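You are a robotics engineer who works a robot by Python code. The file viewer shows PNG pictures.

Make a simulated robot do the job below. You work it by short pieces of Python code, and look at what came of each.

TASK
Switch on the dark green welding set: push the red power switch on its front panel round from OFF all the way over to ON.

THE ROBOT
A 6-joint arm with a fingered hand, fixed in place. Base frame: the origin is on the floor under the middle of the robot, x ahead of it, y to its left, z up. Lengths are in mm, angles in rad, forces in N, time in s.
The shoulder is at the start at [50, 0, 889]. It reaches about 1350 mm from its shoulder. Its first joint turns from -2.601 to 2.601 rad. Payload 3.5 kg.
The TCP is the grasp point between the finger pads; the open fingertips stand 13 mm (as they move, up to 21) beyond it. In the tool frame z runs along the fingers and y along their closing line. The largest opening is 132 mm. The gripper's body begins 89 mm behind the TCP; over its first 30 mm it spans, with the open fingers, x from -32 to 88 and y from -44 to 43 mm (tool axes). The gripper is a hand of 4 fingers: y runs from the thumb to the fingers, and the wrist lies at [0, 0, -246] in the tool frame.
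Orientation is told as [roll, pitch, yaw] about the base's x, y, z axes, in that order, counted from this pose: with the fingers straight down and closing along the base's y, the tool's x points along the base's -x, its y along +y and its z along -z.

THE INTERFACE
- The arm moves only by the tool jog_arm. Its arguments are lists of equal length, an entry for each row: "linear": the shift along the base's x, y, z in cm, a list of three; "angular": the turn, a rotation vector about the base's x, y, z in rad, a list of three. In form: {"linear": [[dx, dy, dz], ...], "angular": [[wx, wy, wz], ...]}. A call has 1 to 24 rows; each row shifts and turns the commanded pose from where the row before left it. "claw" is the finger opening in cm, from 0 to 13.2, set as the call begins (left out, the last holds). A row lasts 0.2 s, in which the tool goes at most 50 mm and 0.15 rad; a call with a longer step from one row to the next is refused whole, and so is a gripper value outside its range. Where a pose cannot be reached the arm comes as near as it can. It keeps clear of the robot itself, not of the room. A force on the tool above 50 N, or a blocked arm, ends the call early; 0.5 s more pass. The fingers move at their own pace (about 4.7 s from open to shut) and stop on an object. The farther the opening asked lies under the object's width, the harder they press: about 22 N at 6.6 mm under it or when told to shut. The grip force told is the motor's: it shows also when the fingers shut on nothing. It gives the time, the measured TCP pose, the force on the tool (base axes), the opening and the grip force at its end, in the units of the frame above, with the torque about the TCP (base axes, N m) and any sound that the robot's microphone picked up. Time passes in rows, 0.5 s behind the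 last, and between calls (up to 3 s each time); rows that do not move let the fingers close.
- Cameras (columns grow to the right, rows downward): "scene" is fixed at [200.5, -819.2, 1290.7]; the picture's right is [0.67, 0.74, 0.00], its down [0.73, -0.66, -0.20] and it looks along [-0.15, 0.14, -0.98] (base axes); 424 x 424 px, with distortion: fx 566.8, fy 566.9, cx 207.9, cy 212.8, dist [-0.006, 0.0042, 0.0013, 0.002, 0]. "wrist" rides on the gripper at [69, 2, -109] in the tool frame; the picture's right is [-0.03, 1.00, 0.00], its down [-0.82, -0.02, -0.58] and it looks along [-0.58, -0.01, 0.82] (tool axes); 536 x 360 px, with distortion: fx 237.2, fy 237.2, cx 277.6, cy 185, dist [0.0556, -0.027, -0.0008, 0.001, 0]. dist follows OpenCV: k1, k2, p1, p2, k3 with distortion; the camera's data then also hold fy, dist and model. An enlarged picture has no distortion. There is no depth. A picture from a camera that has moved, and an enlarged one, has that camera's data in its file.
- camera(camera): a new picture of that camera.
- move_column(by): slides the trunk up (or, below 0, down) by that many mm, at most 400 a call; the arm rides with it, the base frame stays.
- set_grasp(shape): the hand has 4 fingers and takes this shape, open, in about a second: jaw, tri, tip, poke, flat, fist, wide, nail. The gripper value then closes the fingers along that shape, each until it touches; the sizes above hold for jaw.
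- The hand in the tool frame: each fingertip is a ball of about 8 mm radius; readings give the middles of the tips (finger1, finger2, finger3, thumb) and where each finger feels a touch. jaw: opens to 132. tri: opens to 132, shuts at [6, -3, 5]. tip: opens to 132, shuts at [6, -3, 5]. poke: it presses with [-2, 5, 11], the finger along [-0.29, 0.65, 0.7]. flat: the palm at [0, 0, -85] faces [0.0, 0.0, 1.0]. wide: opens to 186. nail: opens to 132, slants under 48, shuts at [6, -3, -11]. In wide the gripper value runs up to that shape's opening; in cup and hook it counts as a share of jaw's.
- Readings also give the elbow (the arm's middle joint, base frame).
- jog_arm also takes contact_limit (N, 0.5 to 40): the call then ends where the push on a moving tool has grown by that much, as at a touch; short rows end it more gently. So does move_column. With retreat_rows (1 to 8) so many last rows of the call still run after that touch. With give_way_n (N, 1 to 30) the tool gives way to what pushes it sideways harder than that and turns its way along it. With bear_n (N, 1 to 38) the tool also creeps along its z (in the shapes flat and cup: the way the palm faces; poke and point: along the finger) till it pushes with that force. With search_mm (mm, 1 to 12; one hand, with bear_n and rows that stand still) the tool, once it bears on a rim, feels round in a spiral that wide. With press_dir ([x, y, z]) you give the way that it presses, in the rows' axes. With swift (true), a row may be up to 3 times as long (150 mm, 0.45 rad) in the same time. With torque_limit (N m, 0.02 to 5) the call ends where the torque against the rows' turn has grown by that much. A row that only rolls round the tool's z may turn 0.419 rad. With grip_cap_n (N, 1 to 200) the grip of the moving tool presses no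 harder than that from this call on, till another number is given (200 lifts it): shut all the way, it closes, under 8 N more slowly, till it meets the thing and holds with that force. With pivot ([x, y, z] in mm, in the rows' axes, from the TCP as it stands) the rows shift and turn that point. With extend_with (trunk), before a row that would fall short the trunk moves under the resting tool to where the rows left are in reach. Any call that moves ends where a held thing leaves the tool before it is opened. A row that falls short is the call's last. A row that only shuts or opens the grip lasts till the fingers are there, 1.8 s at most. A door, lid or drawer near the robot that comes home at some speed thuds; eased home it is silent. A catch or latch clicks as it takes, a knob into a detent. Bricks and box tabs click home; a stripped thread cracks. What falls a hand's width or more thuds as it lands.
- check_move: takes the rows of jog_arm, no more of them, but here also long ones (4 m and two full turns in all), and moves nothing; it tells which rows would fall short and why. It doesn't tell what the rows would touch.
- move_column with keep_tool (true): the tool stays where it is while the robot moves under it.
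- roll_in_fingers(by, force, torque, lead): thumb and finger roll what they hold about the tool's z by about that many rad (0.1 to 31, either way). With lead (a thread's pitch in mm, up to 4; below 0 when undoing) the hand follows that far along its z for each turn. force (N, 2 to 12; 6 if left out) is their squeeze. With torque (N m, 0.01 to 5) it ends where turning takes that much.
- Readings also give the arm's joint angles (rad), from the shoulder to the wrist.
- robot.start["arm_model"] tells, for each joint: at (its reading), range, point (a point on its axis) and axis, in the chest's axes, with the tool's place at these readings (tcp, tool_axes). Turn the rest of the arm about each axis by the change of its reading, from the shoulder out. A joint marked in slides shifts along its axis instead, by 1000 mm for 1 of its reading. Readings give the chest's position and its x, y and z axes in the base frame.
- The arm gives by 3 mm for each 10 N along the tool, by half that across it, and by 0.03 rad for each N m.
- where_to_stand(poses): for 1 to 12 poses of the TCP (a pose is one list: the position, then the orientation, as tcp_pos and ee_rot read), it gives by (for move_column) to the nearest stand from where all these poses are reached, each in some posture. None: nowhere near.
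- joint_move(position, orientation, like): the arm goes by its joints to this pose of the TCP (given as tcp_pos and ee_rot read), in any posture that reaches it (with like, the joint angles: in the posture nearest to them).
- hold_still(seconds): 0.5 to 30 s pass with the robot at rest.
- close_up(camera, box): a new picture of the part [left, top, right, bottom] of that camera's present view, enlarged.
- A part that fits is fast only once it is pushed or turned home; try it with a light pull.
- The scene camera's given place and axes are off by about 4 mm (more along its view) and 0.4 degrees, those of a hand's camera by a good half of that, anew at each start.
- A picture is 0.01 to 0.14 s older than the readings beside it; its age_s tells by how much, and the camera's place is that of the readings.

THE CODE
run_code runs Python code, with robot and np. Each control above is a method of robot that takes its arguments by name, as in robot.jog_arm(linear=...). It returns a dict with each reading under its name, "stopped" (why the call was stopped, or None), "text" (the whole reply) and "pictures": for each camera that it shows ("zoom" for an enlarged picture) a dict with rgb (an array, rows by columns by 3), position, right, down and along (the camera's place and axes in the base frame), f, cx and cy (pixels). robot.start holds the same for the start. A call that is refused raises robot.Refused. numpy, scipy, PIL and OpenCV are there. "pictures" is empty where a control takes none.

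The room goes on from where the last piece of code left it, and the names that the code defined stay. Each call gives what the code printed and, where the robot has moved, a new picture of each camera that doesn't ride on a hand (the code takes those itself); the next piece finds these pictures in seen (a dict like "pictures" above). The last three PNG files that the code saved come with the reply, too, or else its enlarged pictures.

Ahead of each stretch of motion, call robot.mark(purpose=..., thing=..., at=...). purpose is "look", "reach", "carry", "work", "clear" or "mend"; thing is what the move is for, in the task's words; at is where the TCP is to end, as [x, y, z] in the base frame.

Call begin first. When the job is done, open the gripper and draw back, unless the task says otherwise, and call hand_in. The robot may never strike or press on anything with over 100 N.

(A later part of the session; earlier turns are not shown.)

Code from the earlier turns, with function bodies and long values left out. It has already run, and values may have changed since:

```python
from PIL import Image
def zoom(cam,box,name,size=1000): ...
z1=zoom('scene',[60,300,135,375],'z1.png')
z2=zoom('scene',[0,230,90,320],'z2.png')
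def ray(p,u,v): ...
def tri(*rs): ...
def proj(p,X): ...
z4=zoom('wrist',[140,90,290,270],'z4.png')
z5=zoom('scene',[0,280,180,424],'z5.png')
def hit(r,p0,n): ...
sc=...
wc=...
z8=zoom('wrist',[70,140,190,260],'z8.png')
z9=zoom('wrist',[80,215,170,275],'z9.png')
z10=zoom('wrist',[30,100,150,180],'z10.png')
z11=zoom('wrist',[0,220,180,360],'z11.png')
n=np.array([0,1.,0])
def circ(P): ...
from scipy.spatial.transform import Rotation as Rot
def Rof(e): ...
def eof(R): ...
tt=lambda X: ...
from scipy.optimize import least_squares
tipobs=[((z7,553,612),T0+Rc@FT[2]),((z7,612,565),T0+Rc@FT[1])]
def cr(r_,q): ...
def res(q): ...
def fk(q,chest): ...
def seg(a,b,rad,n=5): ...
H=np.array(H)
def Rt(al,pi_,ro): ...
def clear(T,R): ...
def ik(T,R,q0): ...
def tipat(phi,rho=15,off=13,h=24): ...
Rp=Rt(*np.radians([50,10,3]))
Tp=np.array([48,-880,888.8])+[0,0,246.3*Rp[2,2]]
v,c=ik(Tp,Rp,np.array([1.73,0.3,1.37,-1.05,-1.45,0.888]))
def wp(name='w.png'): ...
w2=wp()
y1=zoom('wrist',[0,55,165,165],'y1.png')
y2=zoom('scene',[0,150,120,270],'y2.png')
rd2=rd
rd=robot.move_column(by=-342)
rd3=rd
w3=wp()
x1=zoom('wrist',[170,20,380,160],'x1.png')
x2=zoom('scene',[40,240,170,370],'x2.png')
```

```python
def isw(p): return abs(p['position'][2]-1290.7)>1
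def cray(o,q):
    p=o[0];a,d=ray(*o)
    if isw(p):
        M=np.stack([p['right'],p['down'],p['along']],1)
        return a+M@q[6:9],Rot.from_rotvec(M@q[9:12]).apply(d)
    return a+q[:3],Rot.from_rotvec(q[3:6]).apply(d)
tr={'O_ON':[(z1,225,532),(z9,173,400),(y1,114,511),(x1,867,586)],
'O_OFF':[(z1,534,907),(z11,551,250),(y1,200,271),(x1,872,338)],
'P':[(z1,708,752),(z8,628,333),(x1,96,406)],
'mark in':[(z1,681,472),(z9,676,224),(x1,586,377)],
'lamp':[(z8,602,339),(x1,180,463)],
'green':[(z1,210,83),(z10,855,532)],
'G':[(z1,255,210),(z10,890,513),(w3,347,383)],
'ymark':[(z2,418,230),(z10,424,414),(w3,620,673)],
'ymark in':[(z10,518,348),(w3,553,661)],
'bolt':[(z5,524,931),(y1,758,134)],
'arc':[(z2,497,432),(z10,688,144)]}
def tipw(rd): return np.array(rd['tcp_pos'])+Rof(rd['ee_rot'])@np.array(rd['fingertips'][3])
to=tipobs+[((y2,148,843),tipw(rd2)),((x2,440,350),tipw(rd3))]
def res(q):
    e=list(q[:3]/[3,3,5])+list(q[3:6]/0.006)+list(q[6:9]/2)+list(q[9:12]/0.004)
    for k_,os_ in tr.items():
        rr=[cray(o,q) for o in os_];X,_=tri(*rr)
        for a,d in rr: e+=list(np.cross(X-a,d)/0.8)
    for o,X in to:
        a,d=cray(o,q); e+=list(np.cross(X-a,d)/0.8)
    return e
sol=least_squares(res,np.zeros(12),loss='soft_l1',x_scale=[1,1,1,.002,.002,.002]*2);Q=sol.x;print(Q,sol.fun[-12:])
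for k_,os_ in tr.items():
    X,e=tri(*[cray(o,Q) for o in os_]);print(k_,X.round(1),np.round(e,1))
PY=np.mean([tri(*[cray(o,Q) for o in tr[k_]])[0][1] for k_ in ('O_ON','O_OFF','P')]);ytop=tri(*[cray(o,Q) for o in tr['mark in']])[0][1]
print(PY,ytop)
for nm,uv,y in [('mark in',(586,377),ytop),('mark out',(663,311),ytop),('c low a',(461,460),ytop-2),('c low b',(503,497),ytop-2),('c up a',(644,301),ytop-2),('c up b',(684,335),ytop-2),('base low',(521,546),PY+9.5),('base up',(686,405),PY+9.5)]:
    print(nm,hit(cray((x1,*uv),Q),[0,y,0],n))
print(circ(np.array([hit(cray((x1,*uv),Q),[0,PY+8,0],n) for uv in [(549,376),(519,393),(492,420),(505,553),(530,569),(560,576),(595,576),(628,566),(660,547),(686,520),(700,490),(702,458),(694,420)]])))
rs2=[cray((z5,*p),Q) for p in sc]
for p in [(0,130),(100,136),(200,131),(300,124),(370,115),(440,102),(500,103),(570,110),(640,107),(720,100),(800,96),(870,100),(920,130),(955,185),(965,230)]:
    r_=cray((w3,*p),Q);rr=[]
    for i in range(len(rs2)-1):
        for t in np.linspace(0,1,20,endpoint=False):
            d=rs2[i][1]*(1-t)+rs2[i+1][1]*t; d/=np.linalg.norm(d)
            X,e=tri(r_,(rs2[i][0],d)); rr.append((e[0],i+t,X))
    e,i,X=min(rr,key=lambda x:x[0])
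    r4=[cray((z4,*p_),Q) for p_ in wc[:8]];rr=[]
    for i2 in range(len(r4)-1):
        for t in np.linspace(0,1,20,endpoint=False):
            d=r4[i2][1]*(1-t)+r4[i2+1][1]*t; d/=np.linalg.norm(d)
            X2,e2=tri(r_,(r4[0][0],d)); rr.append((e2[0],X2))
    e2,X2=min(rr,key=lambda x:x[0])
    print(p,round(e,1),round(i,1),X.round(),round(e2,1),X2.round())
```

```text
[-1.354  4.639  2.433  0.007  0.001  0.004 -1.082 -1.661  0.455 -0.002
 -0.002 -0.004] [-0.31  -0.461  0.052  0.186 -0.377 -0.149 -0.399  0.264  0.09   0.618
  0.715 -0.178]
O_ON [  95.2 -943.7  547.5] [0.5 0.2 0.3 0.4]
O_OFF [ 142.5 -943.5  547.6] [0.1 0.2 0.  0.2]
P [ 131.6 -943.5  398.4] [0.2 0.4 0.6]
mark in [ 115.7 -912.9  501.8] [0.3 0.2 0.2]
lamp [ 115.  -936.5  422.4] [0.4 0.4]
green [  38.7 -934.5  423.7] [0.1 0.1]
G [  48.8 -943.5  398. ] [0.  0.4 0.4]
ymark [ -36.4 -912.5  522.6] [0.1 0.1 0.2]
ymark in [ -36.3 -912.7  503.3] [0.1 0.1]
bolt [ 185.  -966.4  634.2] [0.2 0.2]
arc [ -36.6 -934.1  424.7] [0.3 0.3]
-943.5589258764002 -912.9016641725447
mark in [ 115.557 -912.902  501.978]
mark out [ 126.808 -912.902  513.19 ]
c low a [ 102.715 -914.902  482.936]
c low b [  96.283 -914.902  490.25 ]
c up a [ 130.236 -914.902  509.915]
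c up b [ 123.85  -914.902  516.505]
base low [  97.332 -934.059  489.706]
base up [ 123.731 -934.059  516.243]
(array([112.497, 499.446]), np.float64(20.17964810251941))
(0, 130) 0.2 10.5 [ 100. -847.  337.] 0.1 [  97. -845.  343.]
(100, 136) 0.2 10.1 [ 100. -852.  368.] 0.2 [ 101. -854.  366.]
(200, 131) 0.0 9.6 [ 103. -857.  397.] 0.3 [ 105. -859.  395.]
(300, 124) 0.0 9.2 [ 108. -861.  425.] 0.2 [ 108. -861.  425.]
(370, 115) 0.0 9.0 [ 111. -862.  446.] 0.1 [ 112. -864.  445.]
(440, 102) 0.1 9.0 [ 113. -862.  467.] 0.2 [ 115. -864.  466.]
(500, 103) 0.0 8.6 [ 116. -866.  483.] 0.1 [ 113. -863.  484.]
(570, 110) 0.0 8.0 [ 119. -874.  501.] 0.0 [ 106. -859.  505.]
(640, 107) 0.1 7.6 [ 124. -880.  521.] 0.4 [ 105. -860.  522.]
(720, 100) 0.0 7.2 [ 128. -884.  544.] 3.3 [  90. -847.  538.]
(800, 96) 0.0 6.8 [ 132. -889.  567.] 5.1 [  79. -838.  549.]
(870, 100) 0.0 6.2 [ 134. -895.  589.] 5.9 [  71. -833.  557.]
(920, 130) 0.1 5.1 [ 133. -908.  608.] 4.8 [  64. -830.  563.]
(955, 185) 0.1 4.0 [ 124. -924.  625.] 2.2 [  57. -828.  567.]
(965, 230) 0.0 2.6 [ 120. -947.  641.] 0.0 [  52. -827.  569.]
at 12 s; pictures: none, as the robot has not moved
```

```python
PY=-943.5;C=np.array([113.2,PY,499.7]);TIP=np.array(rd['fingertips'][3])
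cabp=np.array([(120,-947,641),(124,-924,625),(133,-908,608),(134,-895,589),(132,-889,567),(128,-884,544),(124,-880,521),(119,-874,501),(116,-866,483),(113,-862,467),(111,-862,446),(108,-861,425),(103,-857,397),(100,-852,368),(100,-847,337)],float)
CAB=np.concatenate([np.linspace(cabp[i],cabp[i+1],6) for i in range(len(cabp)-1)])
H=np.vstack([H,seg([20,-30,-92],[23,-34,-36],10.5),seg([23,-34,-36],[9,-16,-12],10,4)])
def pose(tip,al,ro,wz):
    p=np.arcsin((wz-tip[2])/(246.3+TIP[2]));R=Rt(np.radians(al),p,np.radians(ro));return tip-R@TIP,R
def cur(rd):
    T=np.array(rd['tcp_pos']);R=Rof(rd['ee_rot']);return T,R,(T-246.3*R[:,2])[2]
def rows(T,R,ps):
    L=[];A=[]
    for T2,R2 in ps:
        L.append(((T2-T)/10).tolist());A.append(Rot.from_matrix(R2@R.T).as_rotvec().tolist());T,R=T2,R2
    return L,A
T,R,wz=cur(rd);print(wz)
tp=lambda ph,rho=14.5:tipat(np.radians(ph),rho,12.8,23)[0]
a=tipw(rd);d=tp(-58);b=a+(d-a)*0.4+[0,0,2];c=d+[-7,14,3]
ts=[0.08,0.22,0.4,0.58,0.73,0.85,0.94,1]
app=[pose((1-t)**3*a+3*(1-t)**2*t*b+3*(1-t)*t*t*c+t**3*d,50,3,wz) for t in ts]
for p in app: print(p[0],clear(*p))
print()
for al1 in (54,57,60):
  arc=[pose(tp(ph),50+(al1-50)*(ph+58)/110,3,wz) for ph in np.linspace(-53,52,8)]
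  print(al1,np.min([clear(*p) for p in arc],0))
L,A=rows(T,R,app+arc);print(robot.check_move(linear=L,angular=A)['text'])
```

```text
547.4264641781205
[  52.063 -884.089  505.228] [52.225 47.833 35.226 65.995]
[  59.202 -889.503  505.675] [45.626 42.461 29.841 60.718]
[  68.117 -895.822  505.958] [37.769 36.167 24.84  55.422]
[  76.32  -901.835  505.851] [31.352 30.145 22.411 50.424]
[  82.291 -906.935  505.414] [27.62  25.004 21.836 46.453]
[  86.316 -911.262  504.807] [25.374 20.622 21.817 42.821]
[  88.809 -914.737  504.189] [24.045 17.091 20.152 39.842]
[  90.19  -917.195  503.694] [23.256 14.588 19.02  37.584]

54 [ 3.442 10.298 17.818 27.09 ]
57 [ 4.874  8.678 16.452 25.468]
60 [ 6.334  7.068 13.057 22.848]
every row is in reach
fingertips at the last pose, as now bent (base frame): [[96.0, -888.0, 503.0], [78.0, -919.0, 500.0], [73.0, -915.0, 479.0], [117.0, -920.0, 480.0]]
at 12 s; pictures: scene
```

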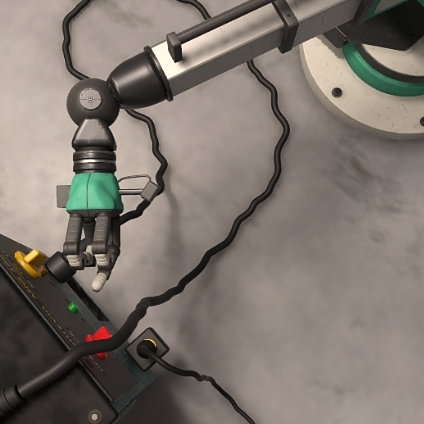

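```python
for al1 in (57,60,62):
  for ro in (-3,0,3,6): print(al1,ro,clear(*pose(tp(47),al1,ro,wz)))
robot.mark(purpose='reach',thing='red power switch',at=app[-1][0].tolist())
L,A=rows(T,R,app)
rd=robot.jog_arm(linear=L,angular=A,contact_limit=5);print(rd['text']);print(tipw(rd),d)
w4=wp()
x3=zoom('wrist',[205,105,355,205],'x3.png')
x4=zoom('scene',[50,280,150,380],'x4.png')
```

```text
57 -3 [ 3.277 11.098 20.627 21.753]
57 0 [ 4.736  9.851 20.38  23.413]
57 3 [ 6.213  8.658 20.237 25.277]
57 6 [ 7.691  7.522 20.199 27.312]
60 -3 [ 4.843  9.6   16.475 18.632]
60 0 [ 6.236  8.298 16.143 20.568]
60 3 [ 7.683  7.05  15.906 22.379]
60 6 [ 9.109  5.859 15.765 24.378]
62 -3 [ 5.901  8.604 14.044 16.361]
62 0 [ 7.251  7.267 13.871 18.573]
62 3 [ 8.672  5.984 13.564 20.475]
62 6 [10.062  4.759 13.344 22.442]
time: 14.6
tcp_pos: [88.7, -916.9, 503.4]
ee_rot: [1.389, 0.046, -2.275]
ft_force: [-0.3, -0.3, 0.2]
moment: [0.01, -0.01, 0.01]
finger_gap: 0.0
grip_force: 0.0
shape: poke
fingertips: [[18.4, 12.1, -32.9], [-18.1, 10.7, -33.1], [-17.8, -11.3, -33.0], [0.0, 0.1, 5.2]]
joint angles: [1.761, 0.0, 0.117, 0.178, 1.365, -1.073, -1.422]
elbow: [-77.2, -660.7, 546.1]
joints allow a turn about the tool's z of: [4.363, -1.571]
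trunk travel left (down, up): [-212.0, 758.0]
chest position: [-0.5, -1.4, 546.8]
chest axes: [[1.0, 0.0, 0.0], [0.0, 1.0, 0.0], [0.0, 0.0, 1.0]]
[  92.637 -920.193  502.559] [  94.12  -920.5    502.871]
x3.png (357, 536, 3) 851.7 259.7 285.3 1.8656716417910448
x4.png (424, 424, 3) 2394.9 668.7 -283.3 2.358490566037736
at 15 s; pictures: scene, w.png, x3.png, x4.png
```

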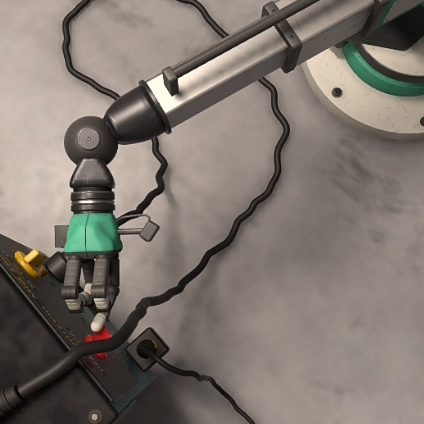

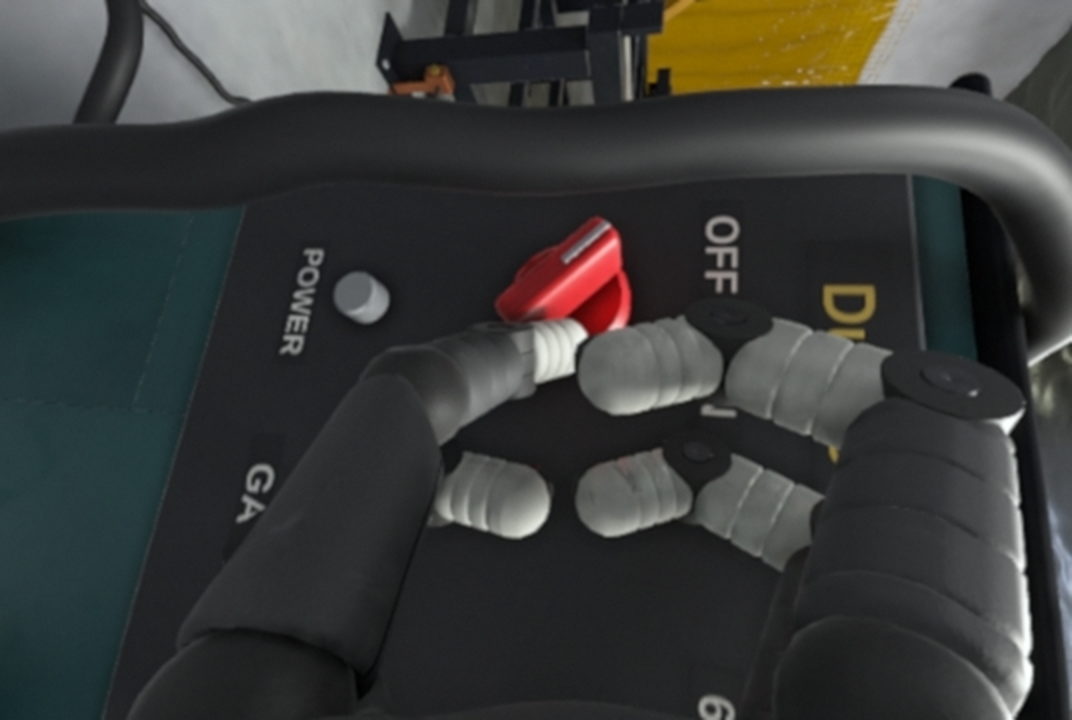

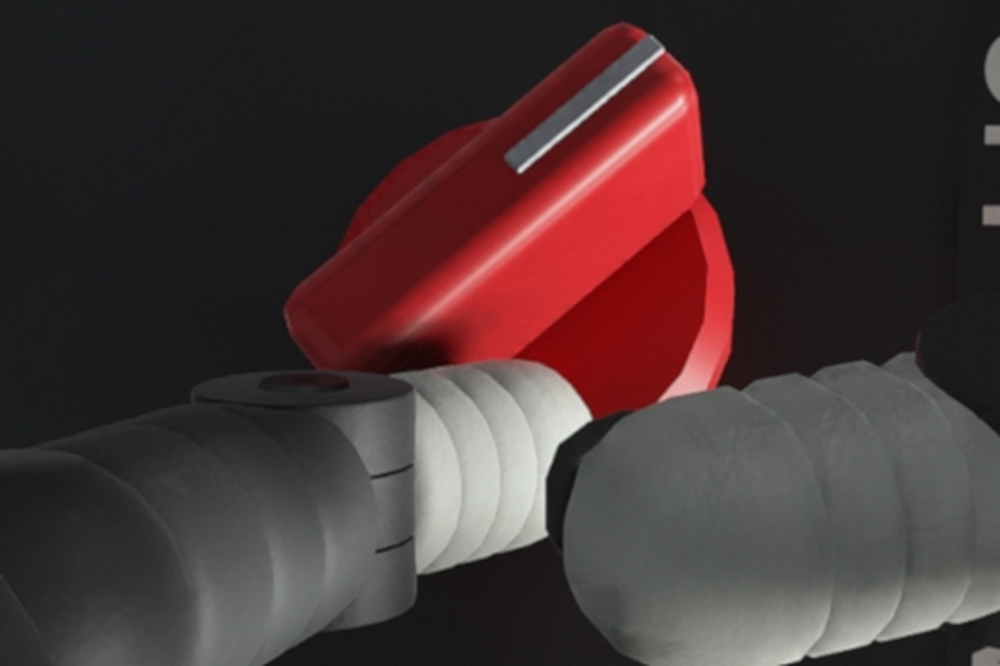

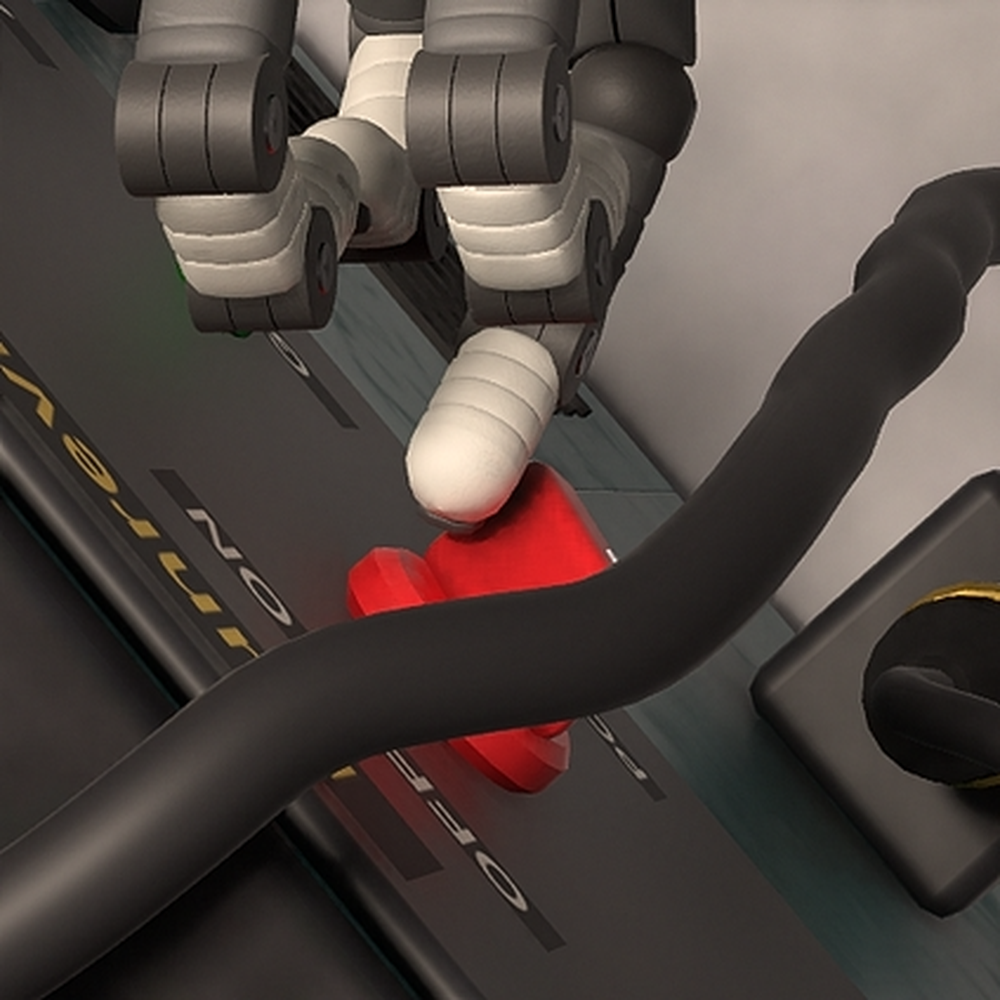

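```python
mi=hit(cray((x3,513,164),Q),[0,ytop,0],n);mo=hit(cray((x3,657,43),Q),[0,ytop,0],n);print(mi,mo)
assert np.linalg.norm(mi-[115.6,ytop,502])<2.5
T,R,wz=cur(rd)
tp=lambda ph,rho=14:tipat(np.radians(ph),rho,12.8,22.5)[0]
arc=[pose(tp(ph),50+8*(ph+58)/108,3,wz) for ph in np.linspace(-52,50,14)]
L,A=rows(T,R,arc)
robot.mark(purpose='work',thing='red power switch',at=arc[-1][0].tolist())
rd=robot.jog_arm(linear=L,angular=A,contact_limit=15);print(rd['text']);print(tipw(rd),tp(50))
w5=wp()
x5=zoom('wrist',[205,105,355,205],'x5.png')
x6=zoom('scene',[50,280,150,380],'x6.png')
```

```text
[ 114.292 -912.902  502.795] [ 125.329 -912.902  513.889]
time: 17.9
tcp_pos: [112.2, -917.7, 481.0]
ee_rot: [1.298, 0.053, -2.149]
ft_force: [-3.1, 0.7, -0.6]
moment: [-0.01, 0.02, 0.02]
finger_gap: 0.0
grip_force: 0.0
shape: poke
fingertips: [[18.4, 12.1, -32.9], [-18.1, 10.7, -33.1], [-17.8, -11.3, -33.0], [-0.5, 1.3, 5.3]]
touch: [-, -, -, [2.8, 6.2, 6.9]]
joint angles: [1.744, 0.0, 0.131, 0.192, 1.279, -1.196, -1.407]
elbow: [-68.0, -693.3, 546.3]
joints allow a turn about the tool's z of: [4.363, -1.571]
trunk travel left (down, up): [-212.0, 758.0]
chest position: [-0.5, -1.4, 547.1]
chest axes: [[1.0, 0.0, 0.0001], [0.0, 1.0, 0.0001], [-0.0001, -0.0001, 1.0]]
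heard: click
[ 116.5   -921.091  480.798] [ 115.697 -921.     480.896]
x5.png (357, 536, 3) 851.7 259.7 285.3 1.8656716417910448
x6.png (424, 424, 3) 2394.9 668.7 -283.3 2.358490566037736
at 18 s; pictures: scene, w.png, x5.png, x6.png
```

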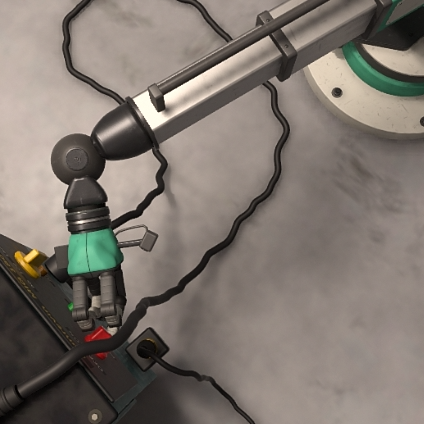

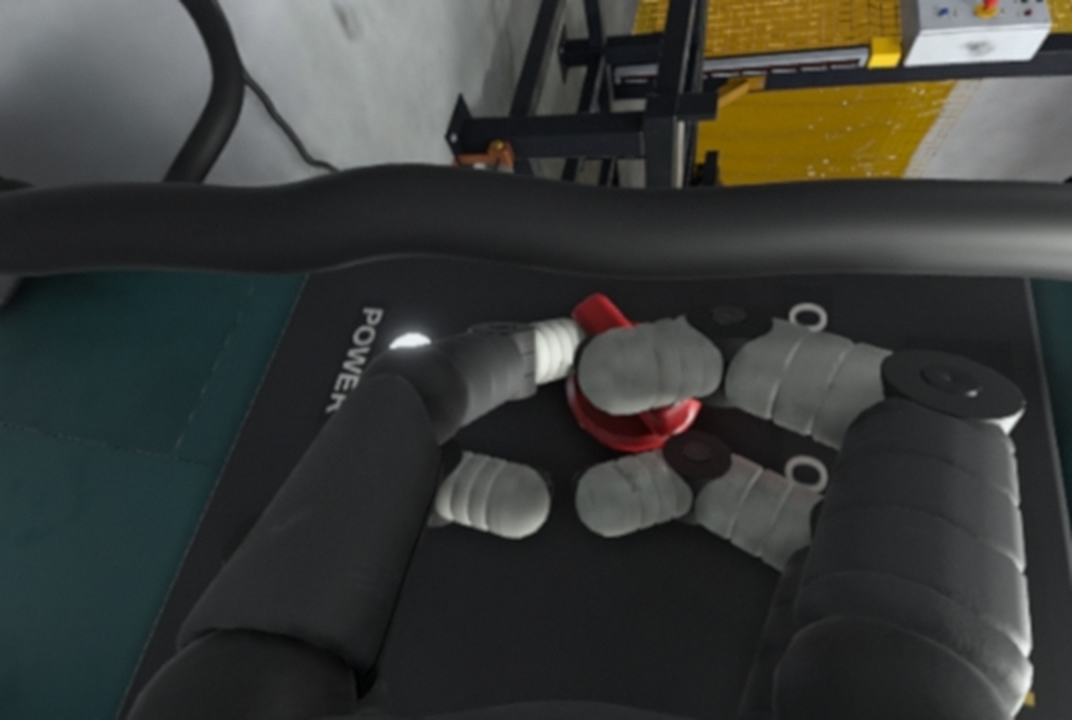

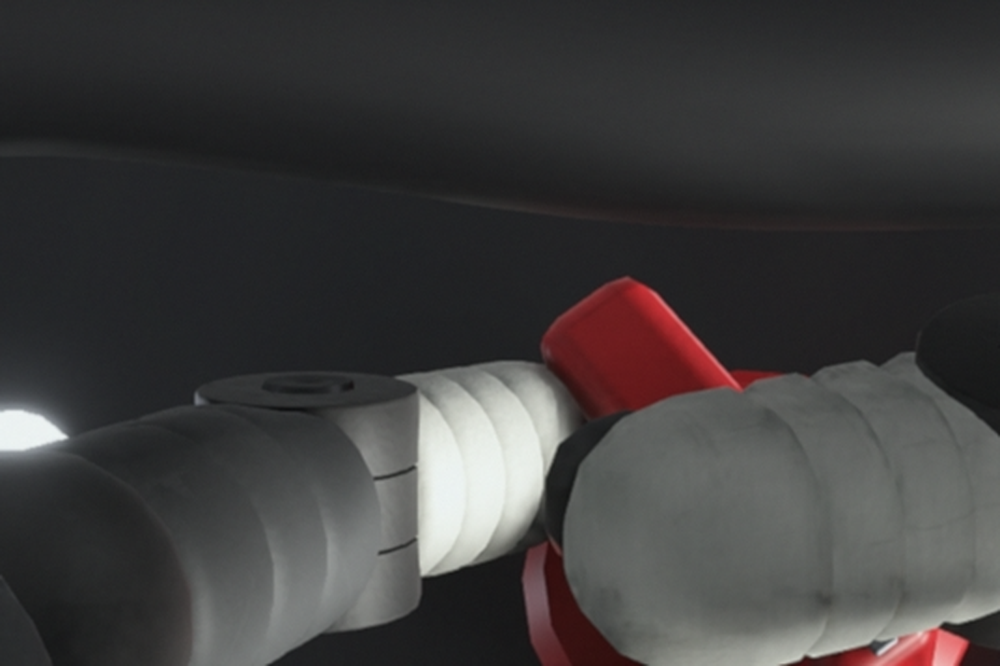

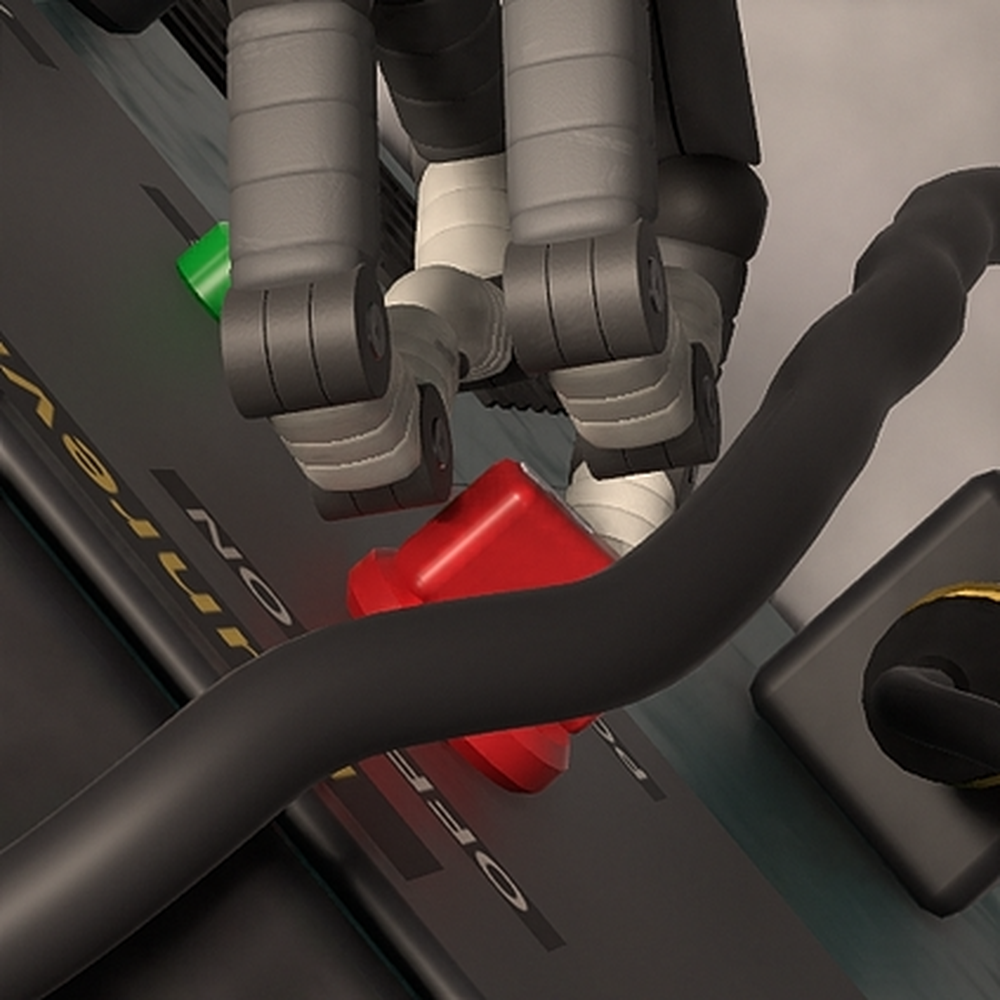

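```python
e1=hit(cray((x5,583,303),Q),[0,ytop-1.5,0],n);e2=hit(cray((x5,886,650),Q),[0,ytop,0],n)
s1=hit(cray((x5,652,290),Q),[0,ytop-1.5,0],n);s2=hit(cray((x5,740,386),Q),[0,ytop-1.5,0],n)
ang=lambda a,b:np.degrees(np.arctan2(-(b-a)[0],(b-a)[2]))
print(e1,e2,ang(e1,e2),ang(s1,s2))
T,R,wz=cur(rd);a=T+R@TIP
d=np.array([10,-845,492.]);b=a+[-22,14,-6];c=d+[35,-30,-6]
ts=[0.04,0.1,0.18,0.29,0.43,0.58,0.73,0.86,0.95,1]
ret=[pose((1-t)**3*a+3*(1-t)**2*t*b+3*(1-t)*t*t*c+t**3*d,58-8*min(1,t*2),3,wz) for t in ts]
for p in ret: print(p[0],clear(*p))
L,A=rows(T,R,ret);print(robot.check_move(linear=L,angular=A)['text'])
```

```text
[ 126.791 -914.402  486.811] [  99.801 -912.902  513.362] 45.470232200618895 44.67909670306779
[ 109.45  -915.913  480.377] [ 6.288 10.23  19.729 25.971]
[ 104.887 -912.903  479.749] [ 8.387 13.629 20.138 27.651]
[  98.029 -908.374  479.427] [12.698 18.723 22.536 30.869]
[  87.377 -901.278  479.821] [21.561 26.672 25.016 36.541]
[  72.259 -891.013  481.445] [31.268 38.142 28.417 47.389]
[  54.777 -878.894  484.161] [47.051 51.057 39.575 62.019]
[  36.807 -865.973  487.411] [66.192 64.294 45.293 77.043]
[  21.545 -854.359  490.281] [83.596 76.183 47.843 84.967]
[  11.457 -846.232  492.121] [95.552 84.486 53.35  92.229]
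[   6.1   -841.721  493.045] [102.046  89.085  57.347  96.649]
every row is in reach
fingertips at the last pose, as now bent (base frame): [[-5.0, -809.0, 514.0], [-28.0, -836.0, 511.0], [-31.0, -833.0, 489.0], [11.0, -845.0, 494.0]]
at 18 s; pictures: scene
```

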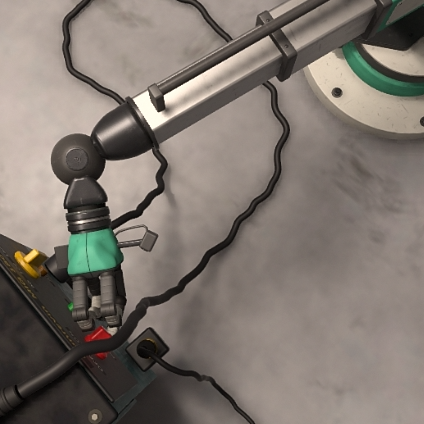

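```python
robot.mark(purpose='clear',thing='red power switch',at=ret[-1][0].tolist())
rd=robot.jog_arm(linear=L,angular=A);print(rd['text'])
assert rd['stopped'] is None
rd=robot.set_grasp(shape='jaw');print(rd['text'])
w6=wp()
x7=zoom('wrist',[205,50,355,150],'x7.png')
x8=zoom('scene',[0,220,200,420],'x8.png')
```

```text
time: 20.3
tcp_pos: [6.0, -841.5, 493.9]
ee_rot: [1.359, 0.049, -2.274]
ft_force: [-0.1, -0.2, 0.4]
moment: [0.01, 0.01, 0.0]
finger_gap: 0.0
grip_force: 0.3
shape: poke
fingertips: [[18.4, 12.1, -32.9], [-18.1, 10.7, -33.1], [-17.8, -11.3, -33.0], [0.7, -0.5, 5.9]]
joint angles: [1.892, 0.0, 0.093, 0.152, 1.342, -1.206, -1.436]
elbow: [-149.3, -596.5, 546.6]
joints allow a turn about the tool's z of: [4.363, -1.571]
trunk travel left (down, up): [-212.0, 758.0]
chest position: [-0.6, -0.2, 546.7]
chest axes: [[1.0, 0.0, 0.0], [0.0, 1.0, 0.0], [0.0, 0.0, 1.0]]
time: 21.2
tcp_pos: [6.4, -841.7, 493.8]
ee_rot: [1.357, 0.049, -2.274]
ft_force: [-0.2, 0.7, -0.3]
moment: [0.03, 0.0, 0.01]
finger_gap: 129.8
grip_force: 0.1
shape: jaw
fingertips: [[18.2, 69.6, 5.6], [-17.3, 70.4, 5.9], [-18.2, -70.5, 5.7], [15.7, -71.6, 7.4]]
joint angles: [1.89, 0.0, 0.093, 0.152, 1.342, -1.206, -1.436]
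elbow: [-144.9, -593.3, 544.7]
trunk travel left (down, up): [-212.0, 758.0]
chest position: [-0.6, -0.2, 546.7]
chest axes: [[1.0, 0.0, 0.0], [0.0, 1.0, 0.0], [0.0, 0.0, 1.0]]
x7.png (357, 536, 3) 852.9 259.7 479.9 1.8656716417910448
x8.png (424, 424, 3) 1197.5 440.5 -14.6 2.358490566037736
at 21 s; pictures: scene, w.png, x7.png, x8.png
```

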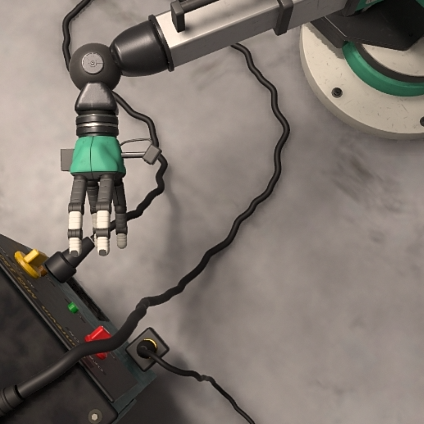

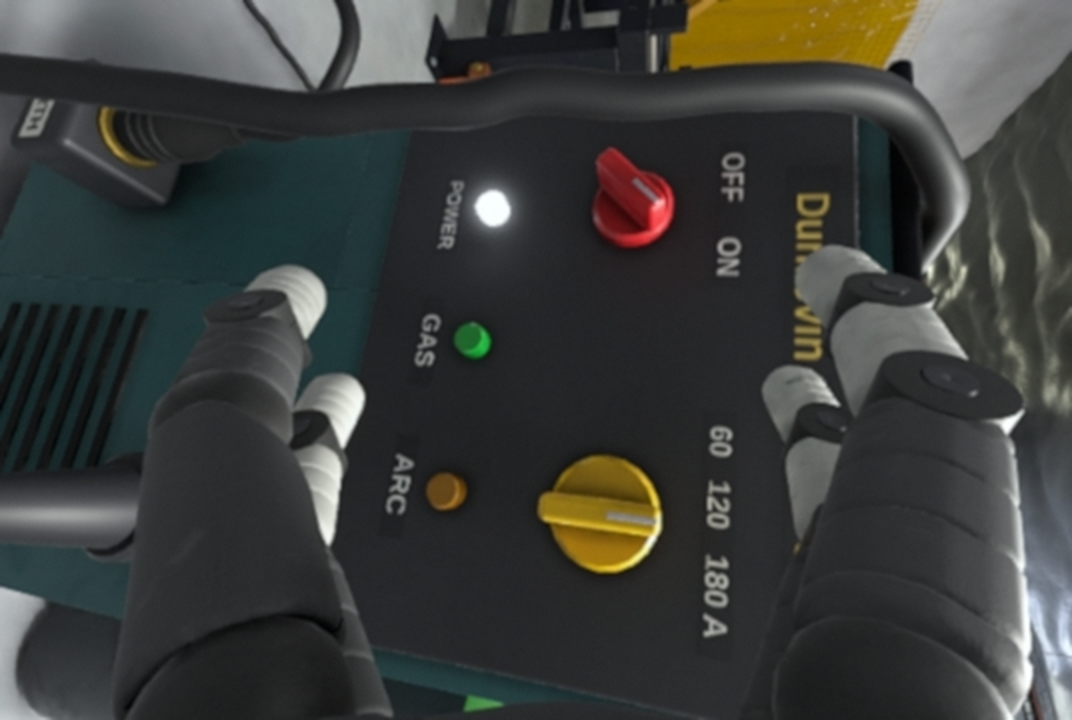

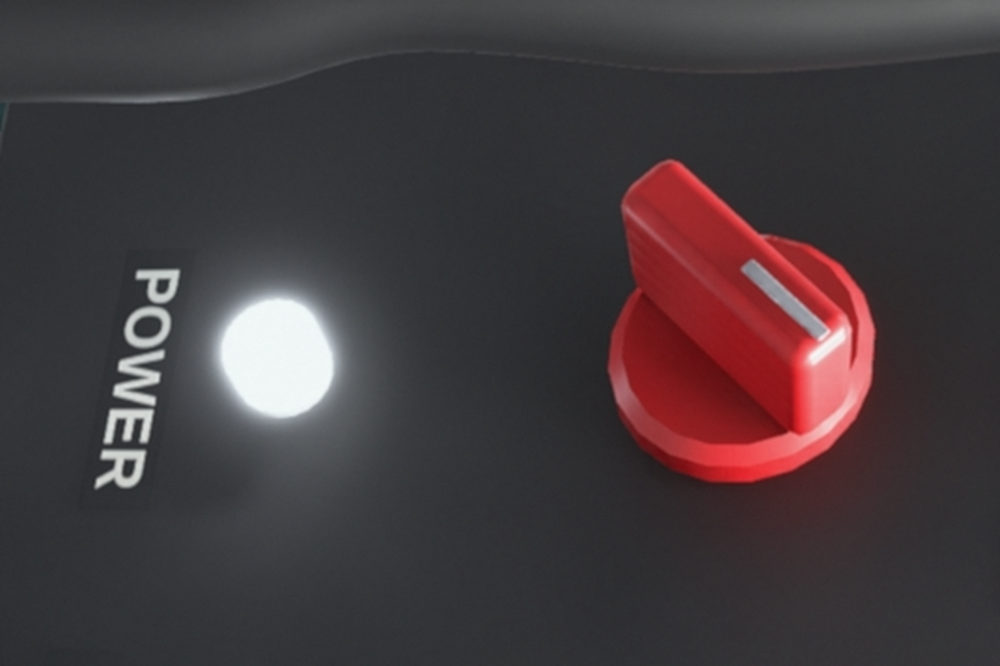

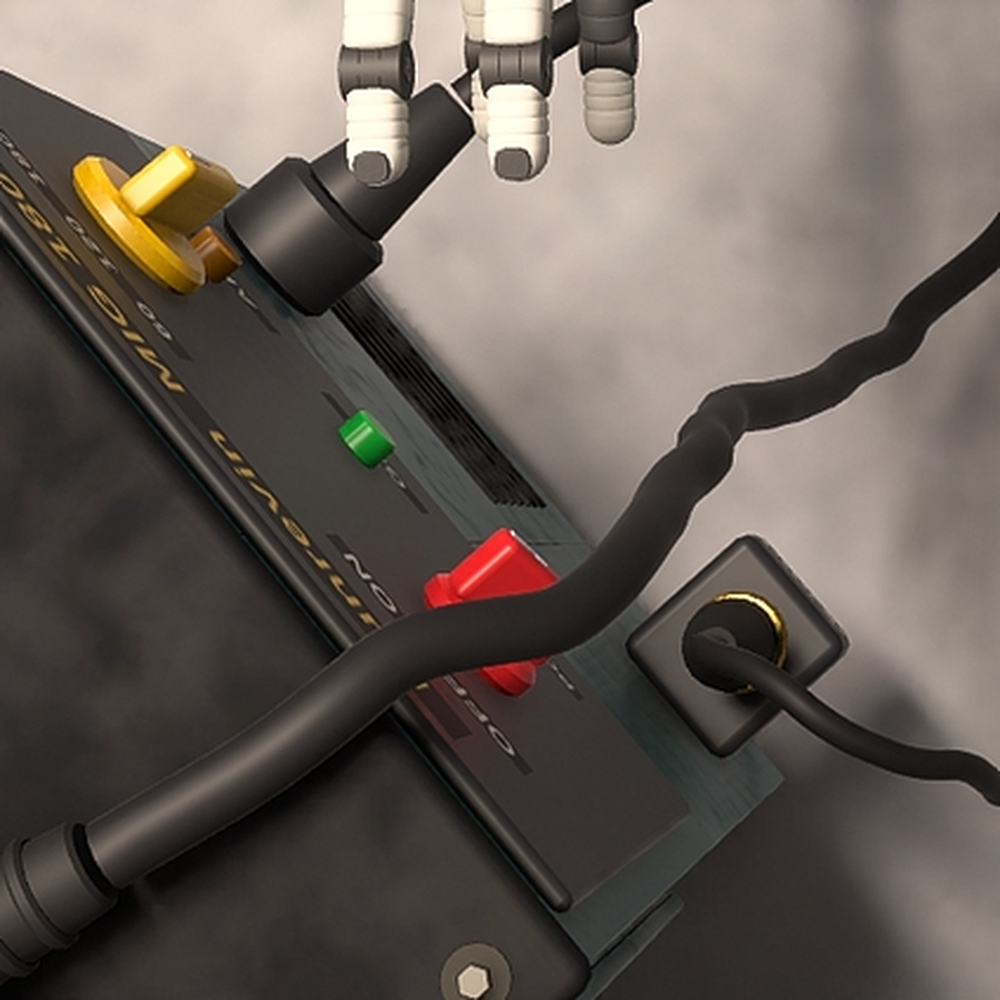

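```python
print(ang(hit(cray((x7,747,264),Q),[0,ytop,0],n),hit(cray((x7,824,335),Q),[0,ytop,0],n)), ang(hit(cray((w6,607,517),Q),[0,ytop,0],n),hit(cray((w6,657,521),Q),[0,ytop,0],n)))
```

```text
45.21528006617114 -3.2186237052731985
at 21 s; pictures: none, as the robot has not moved
```

Request:
hand_in()

```text
Handed in.
```

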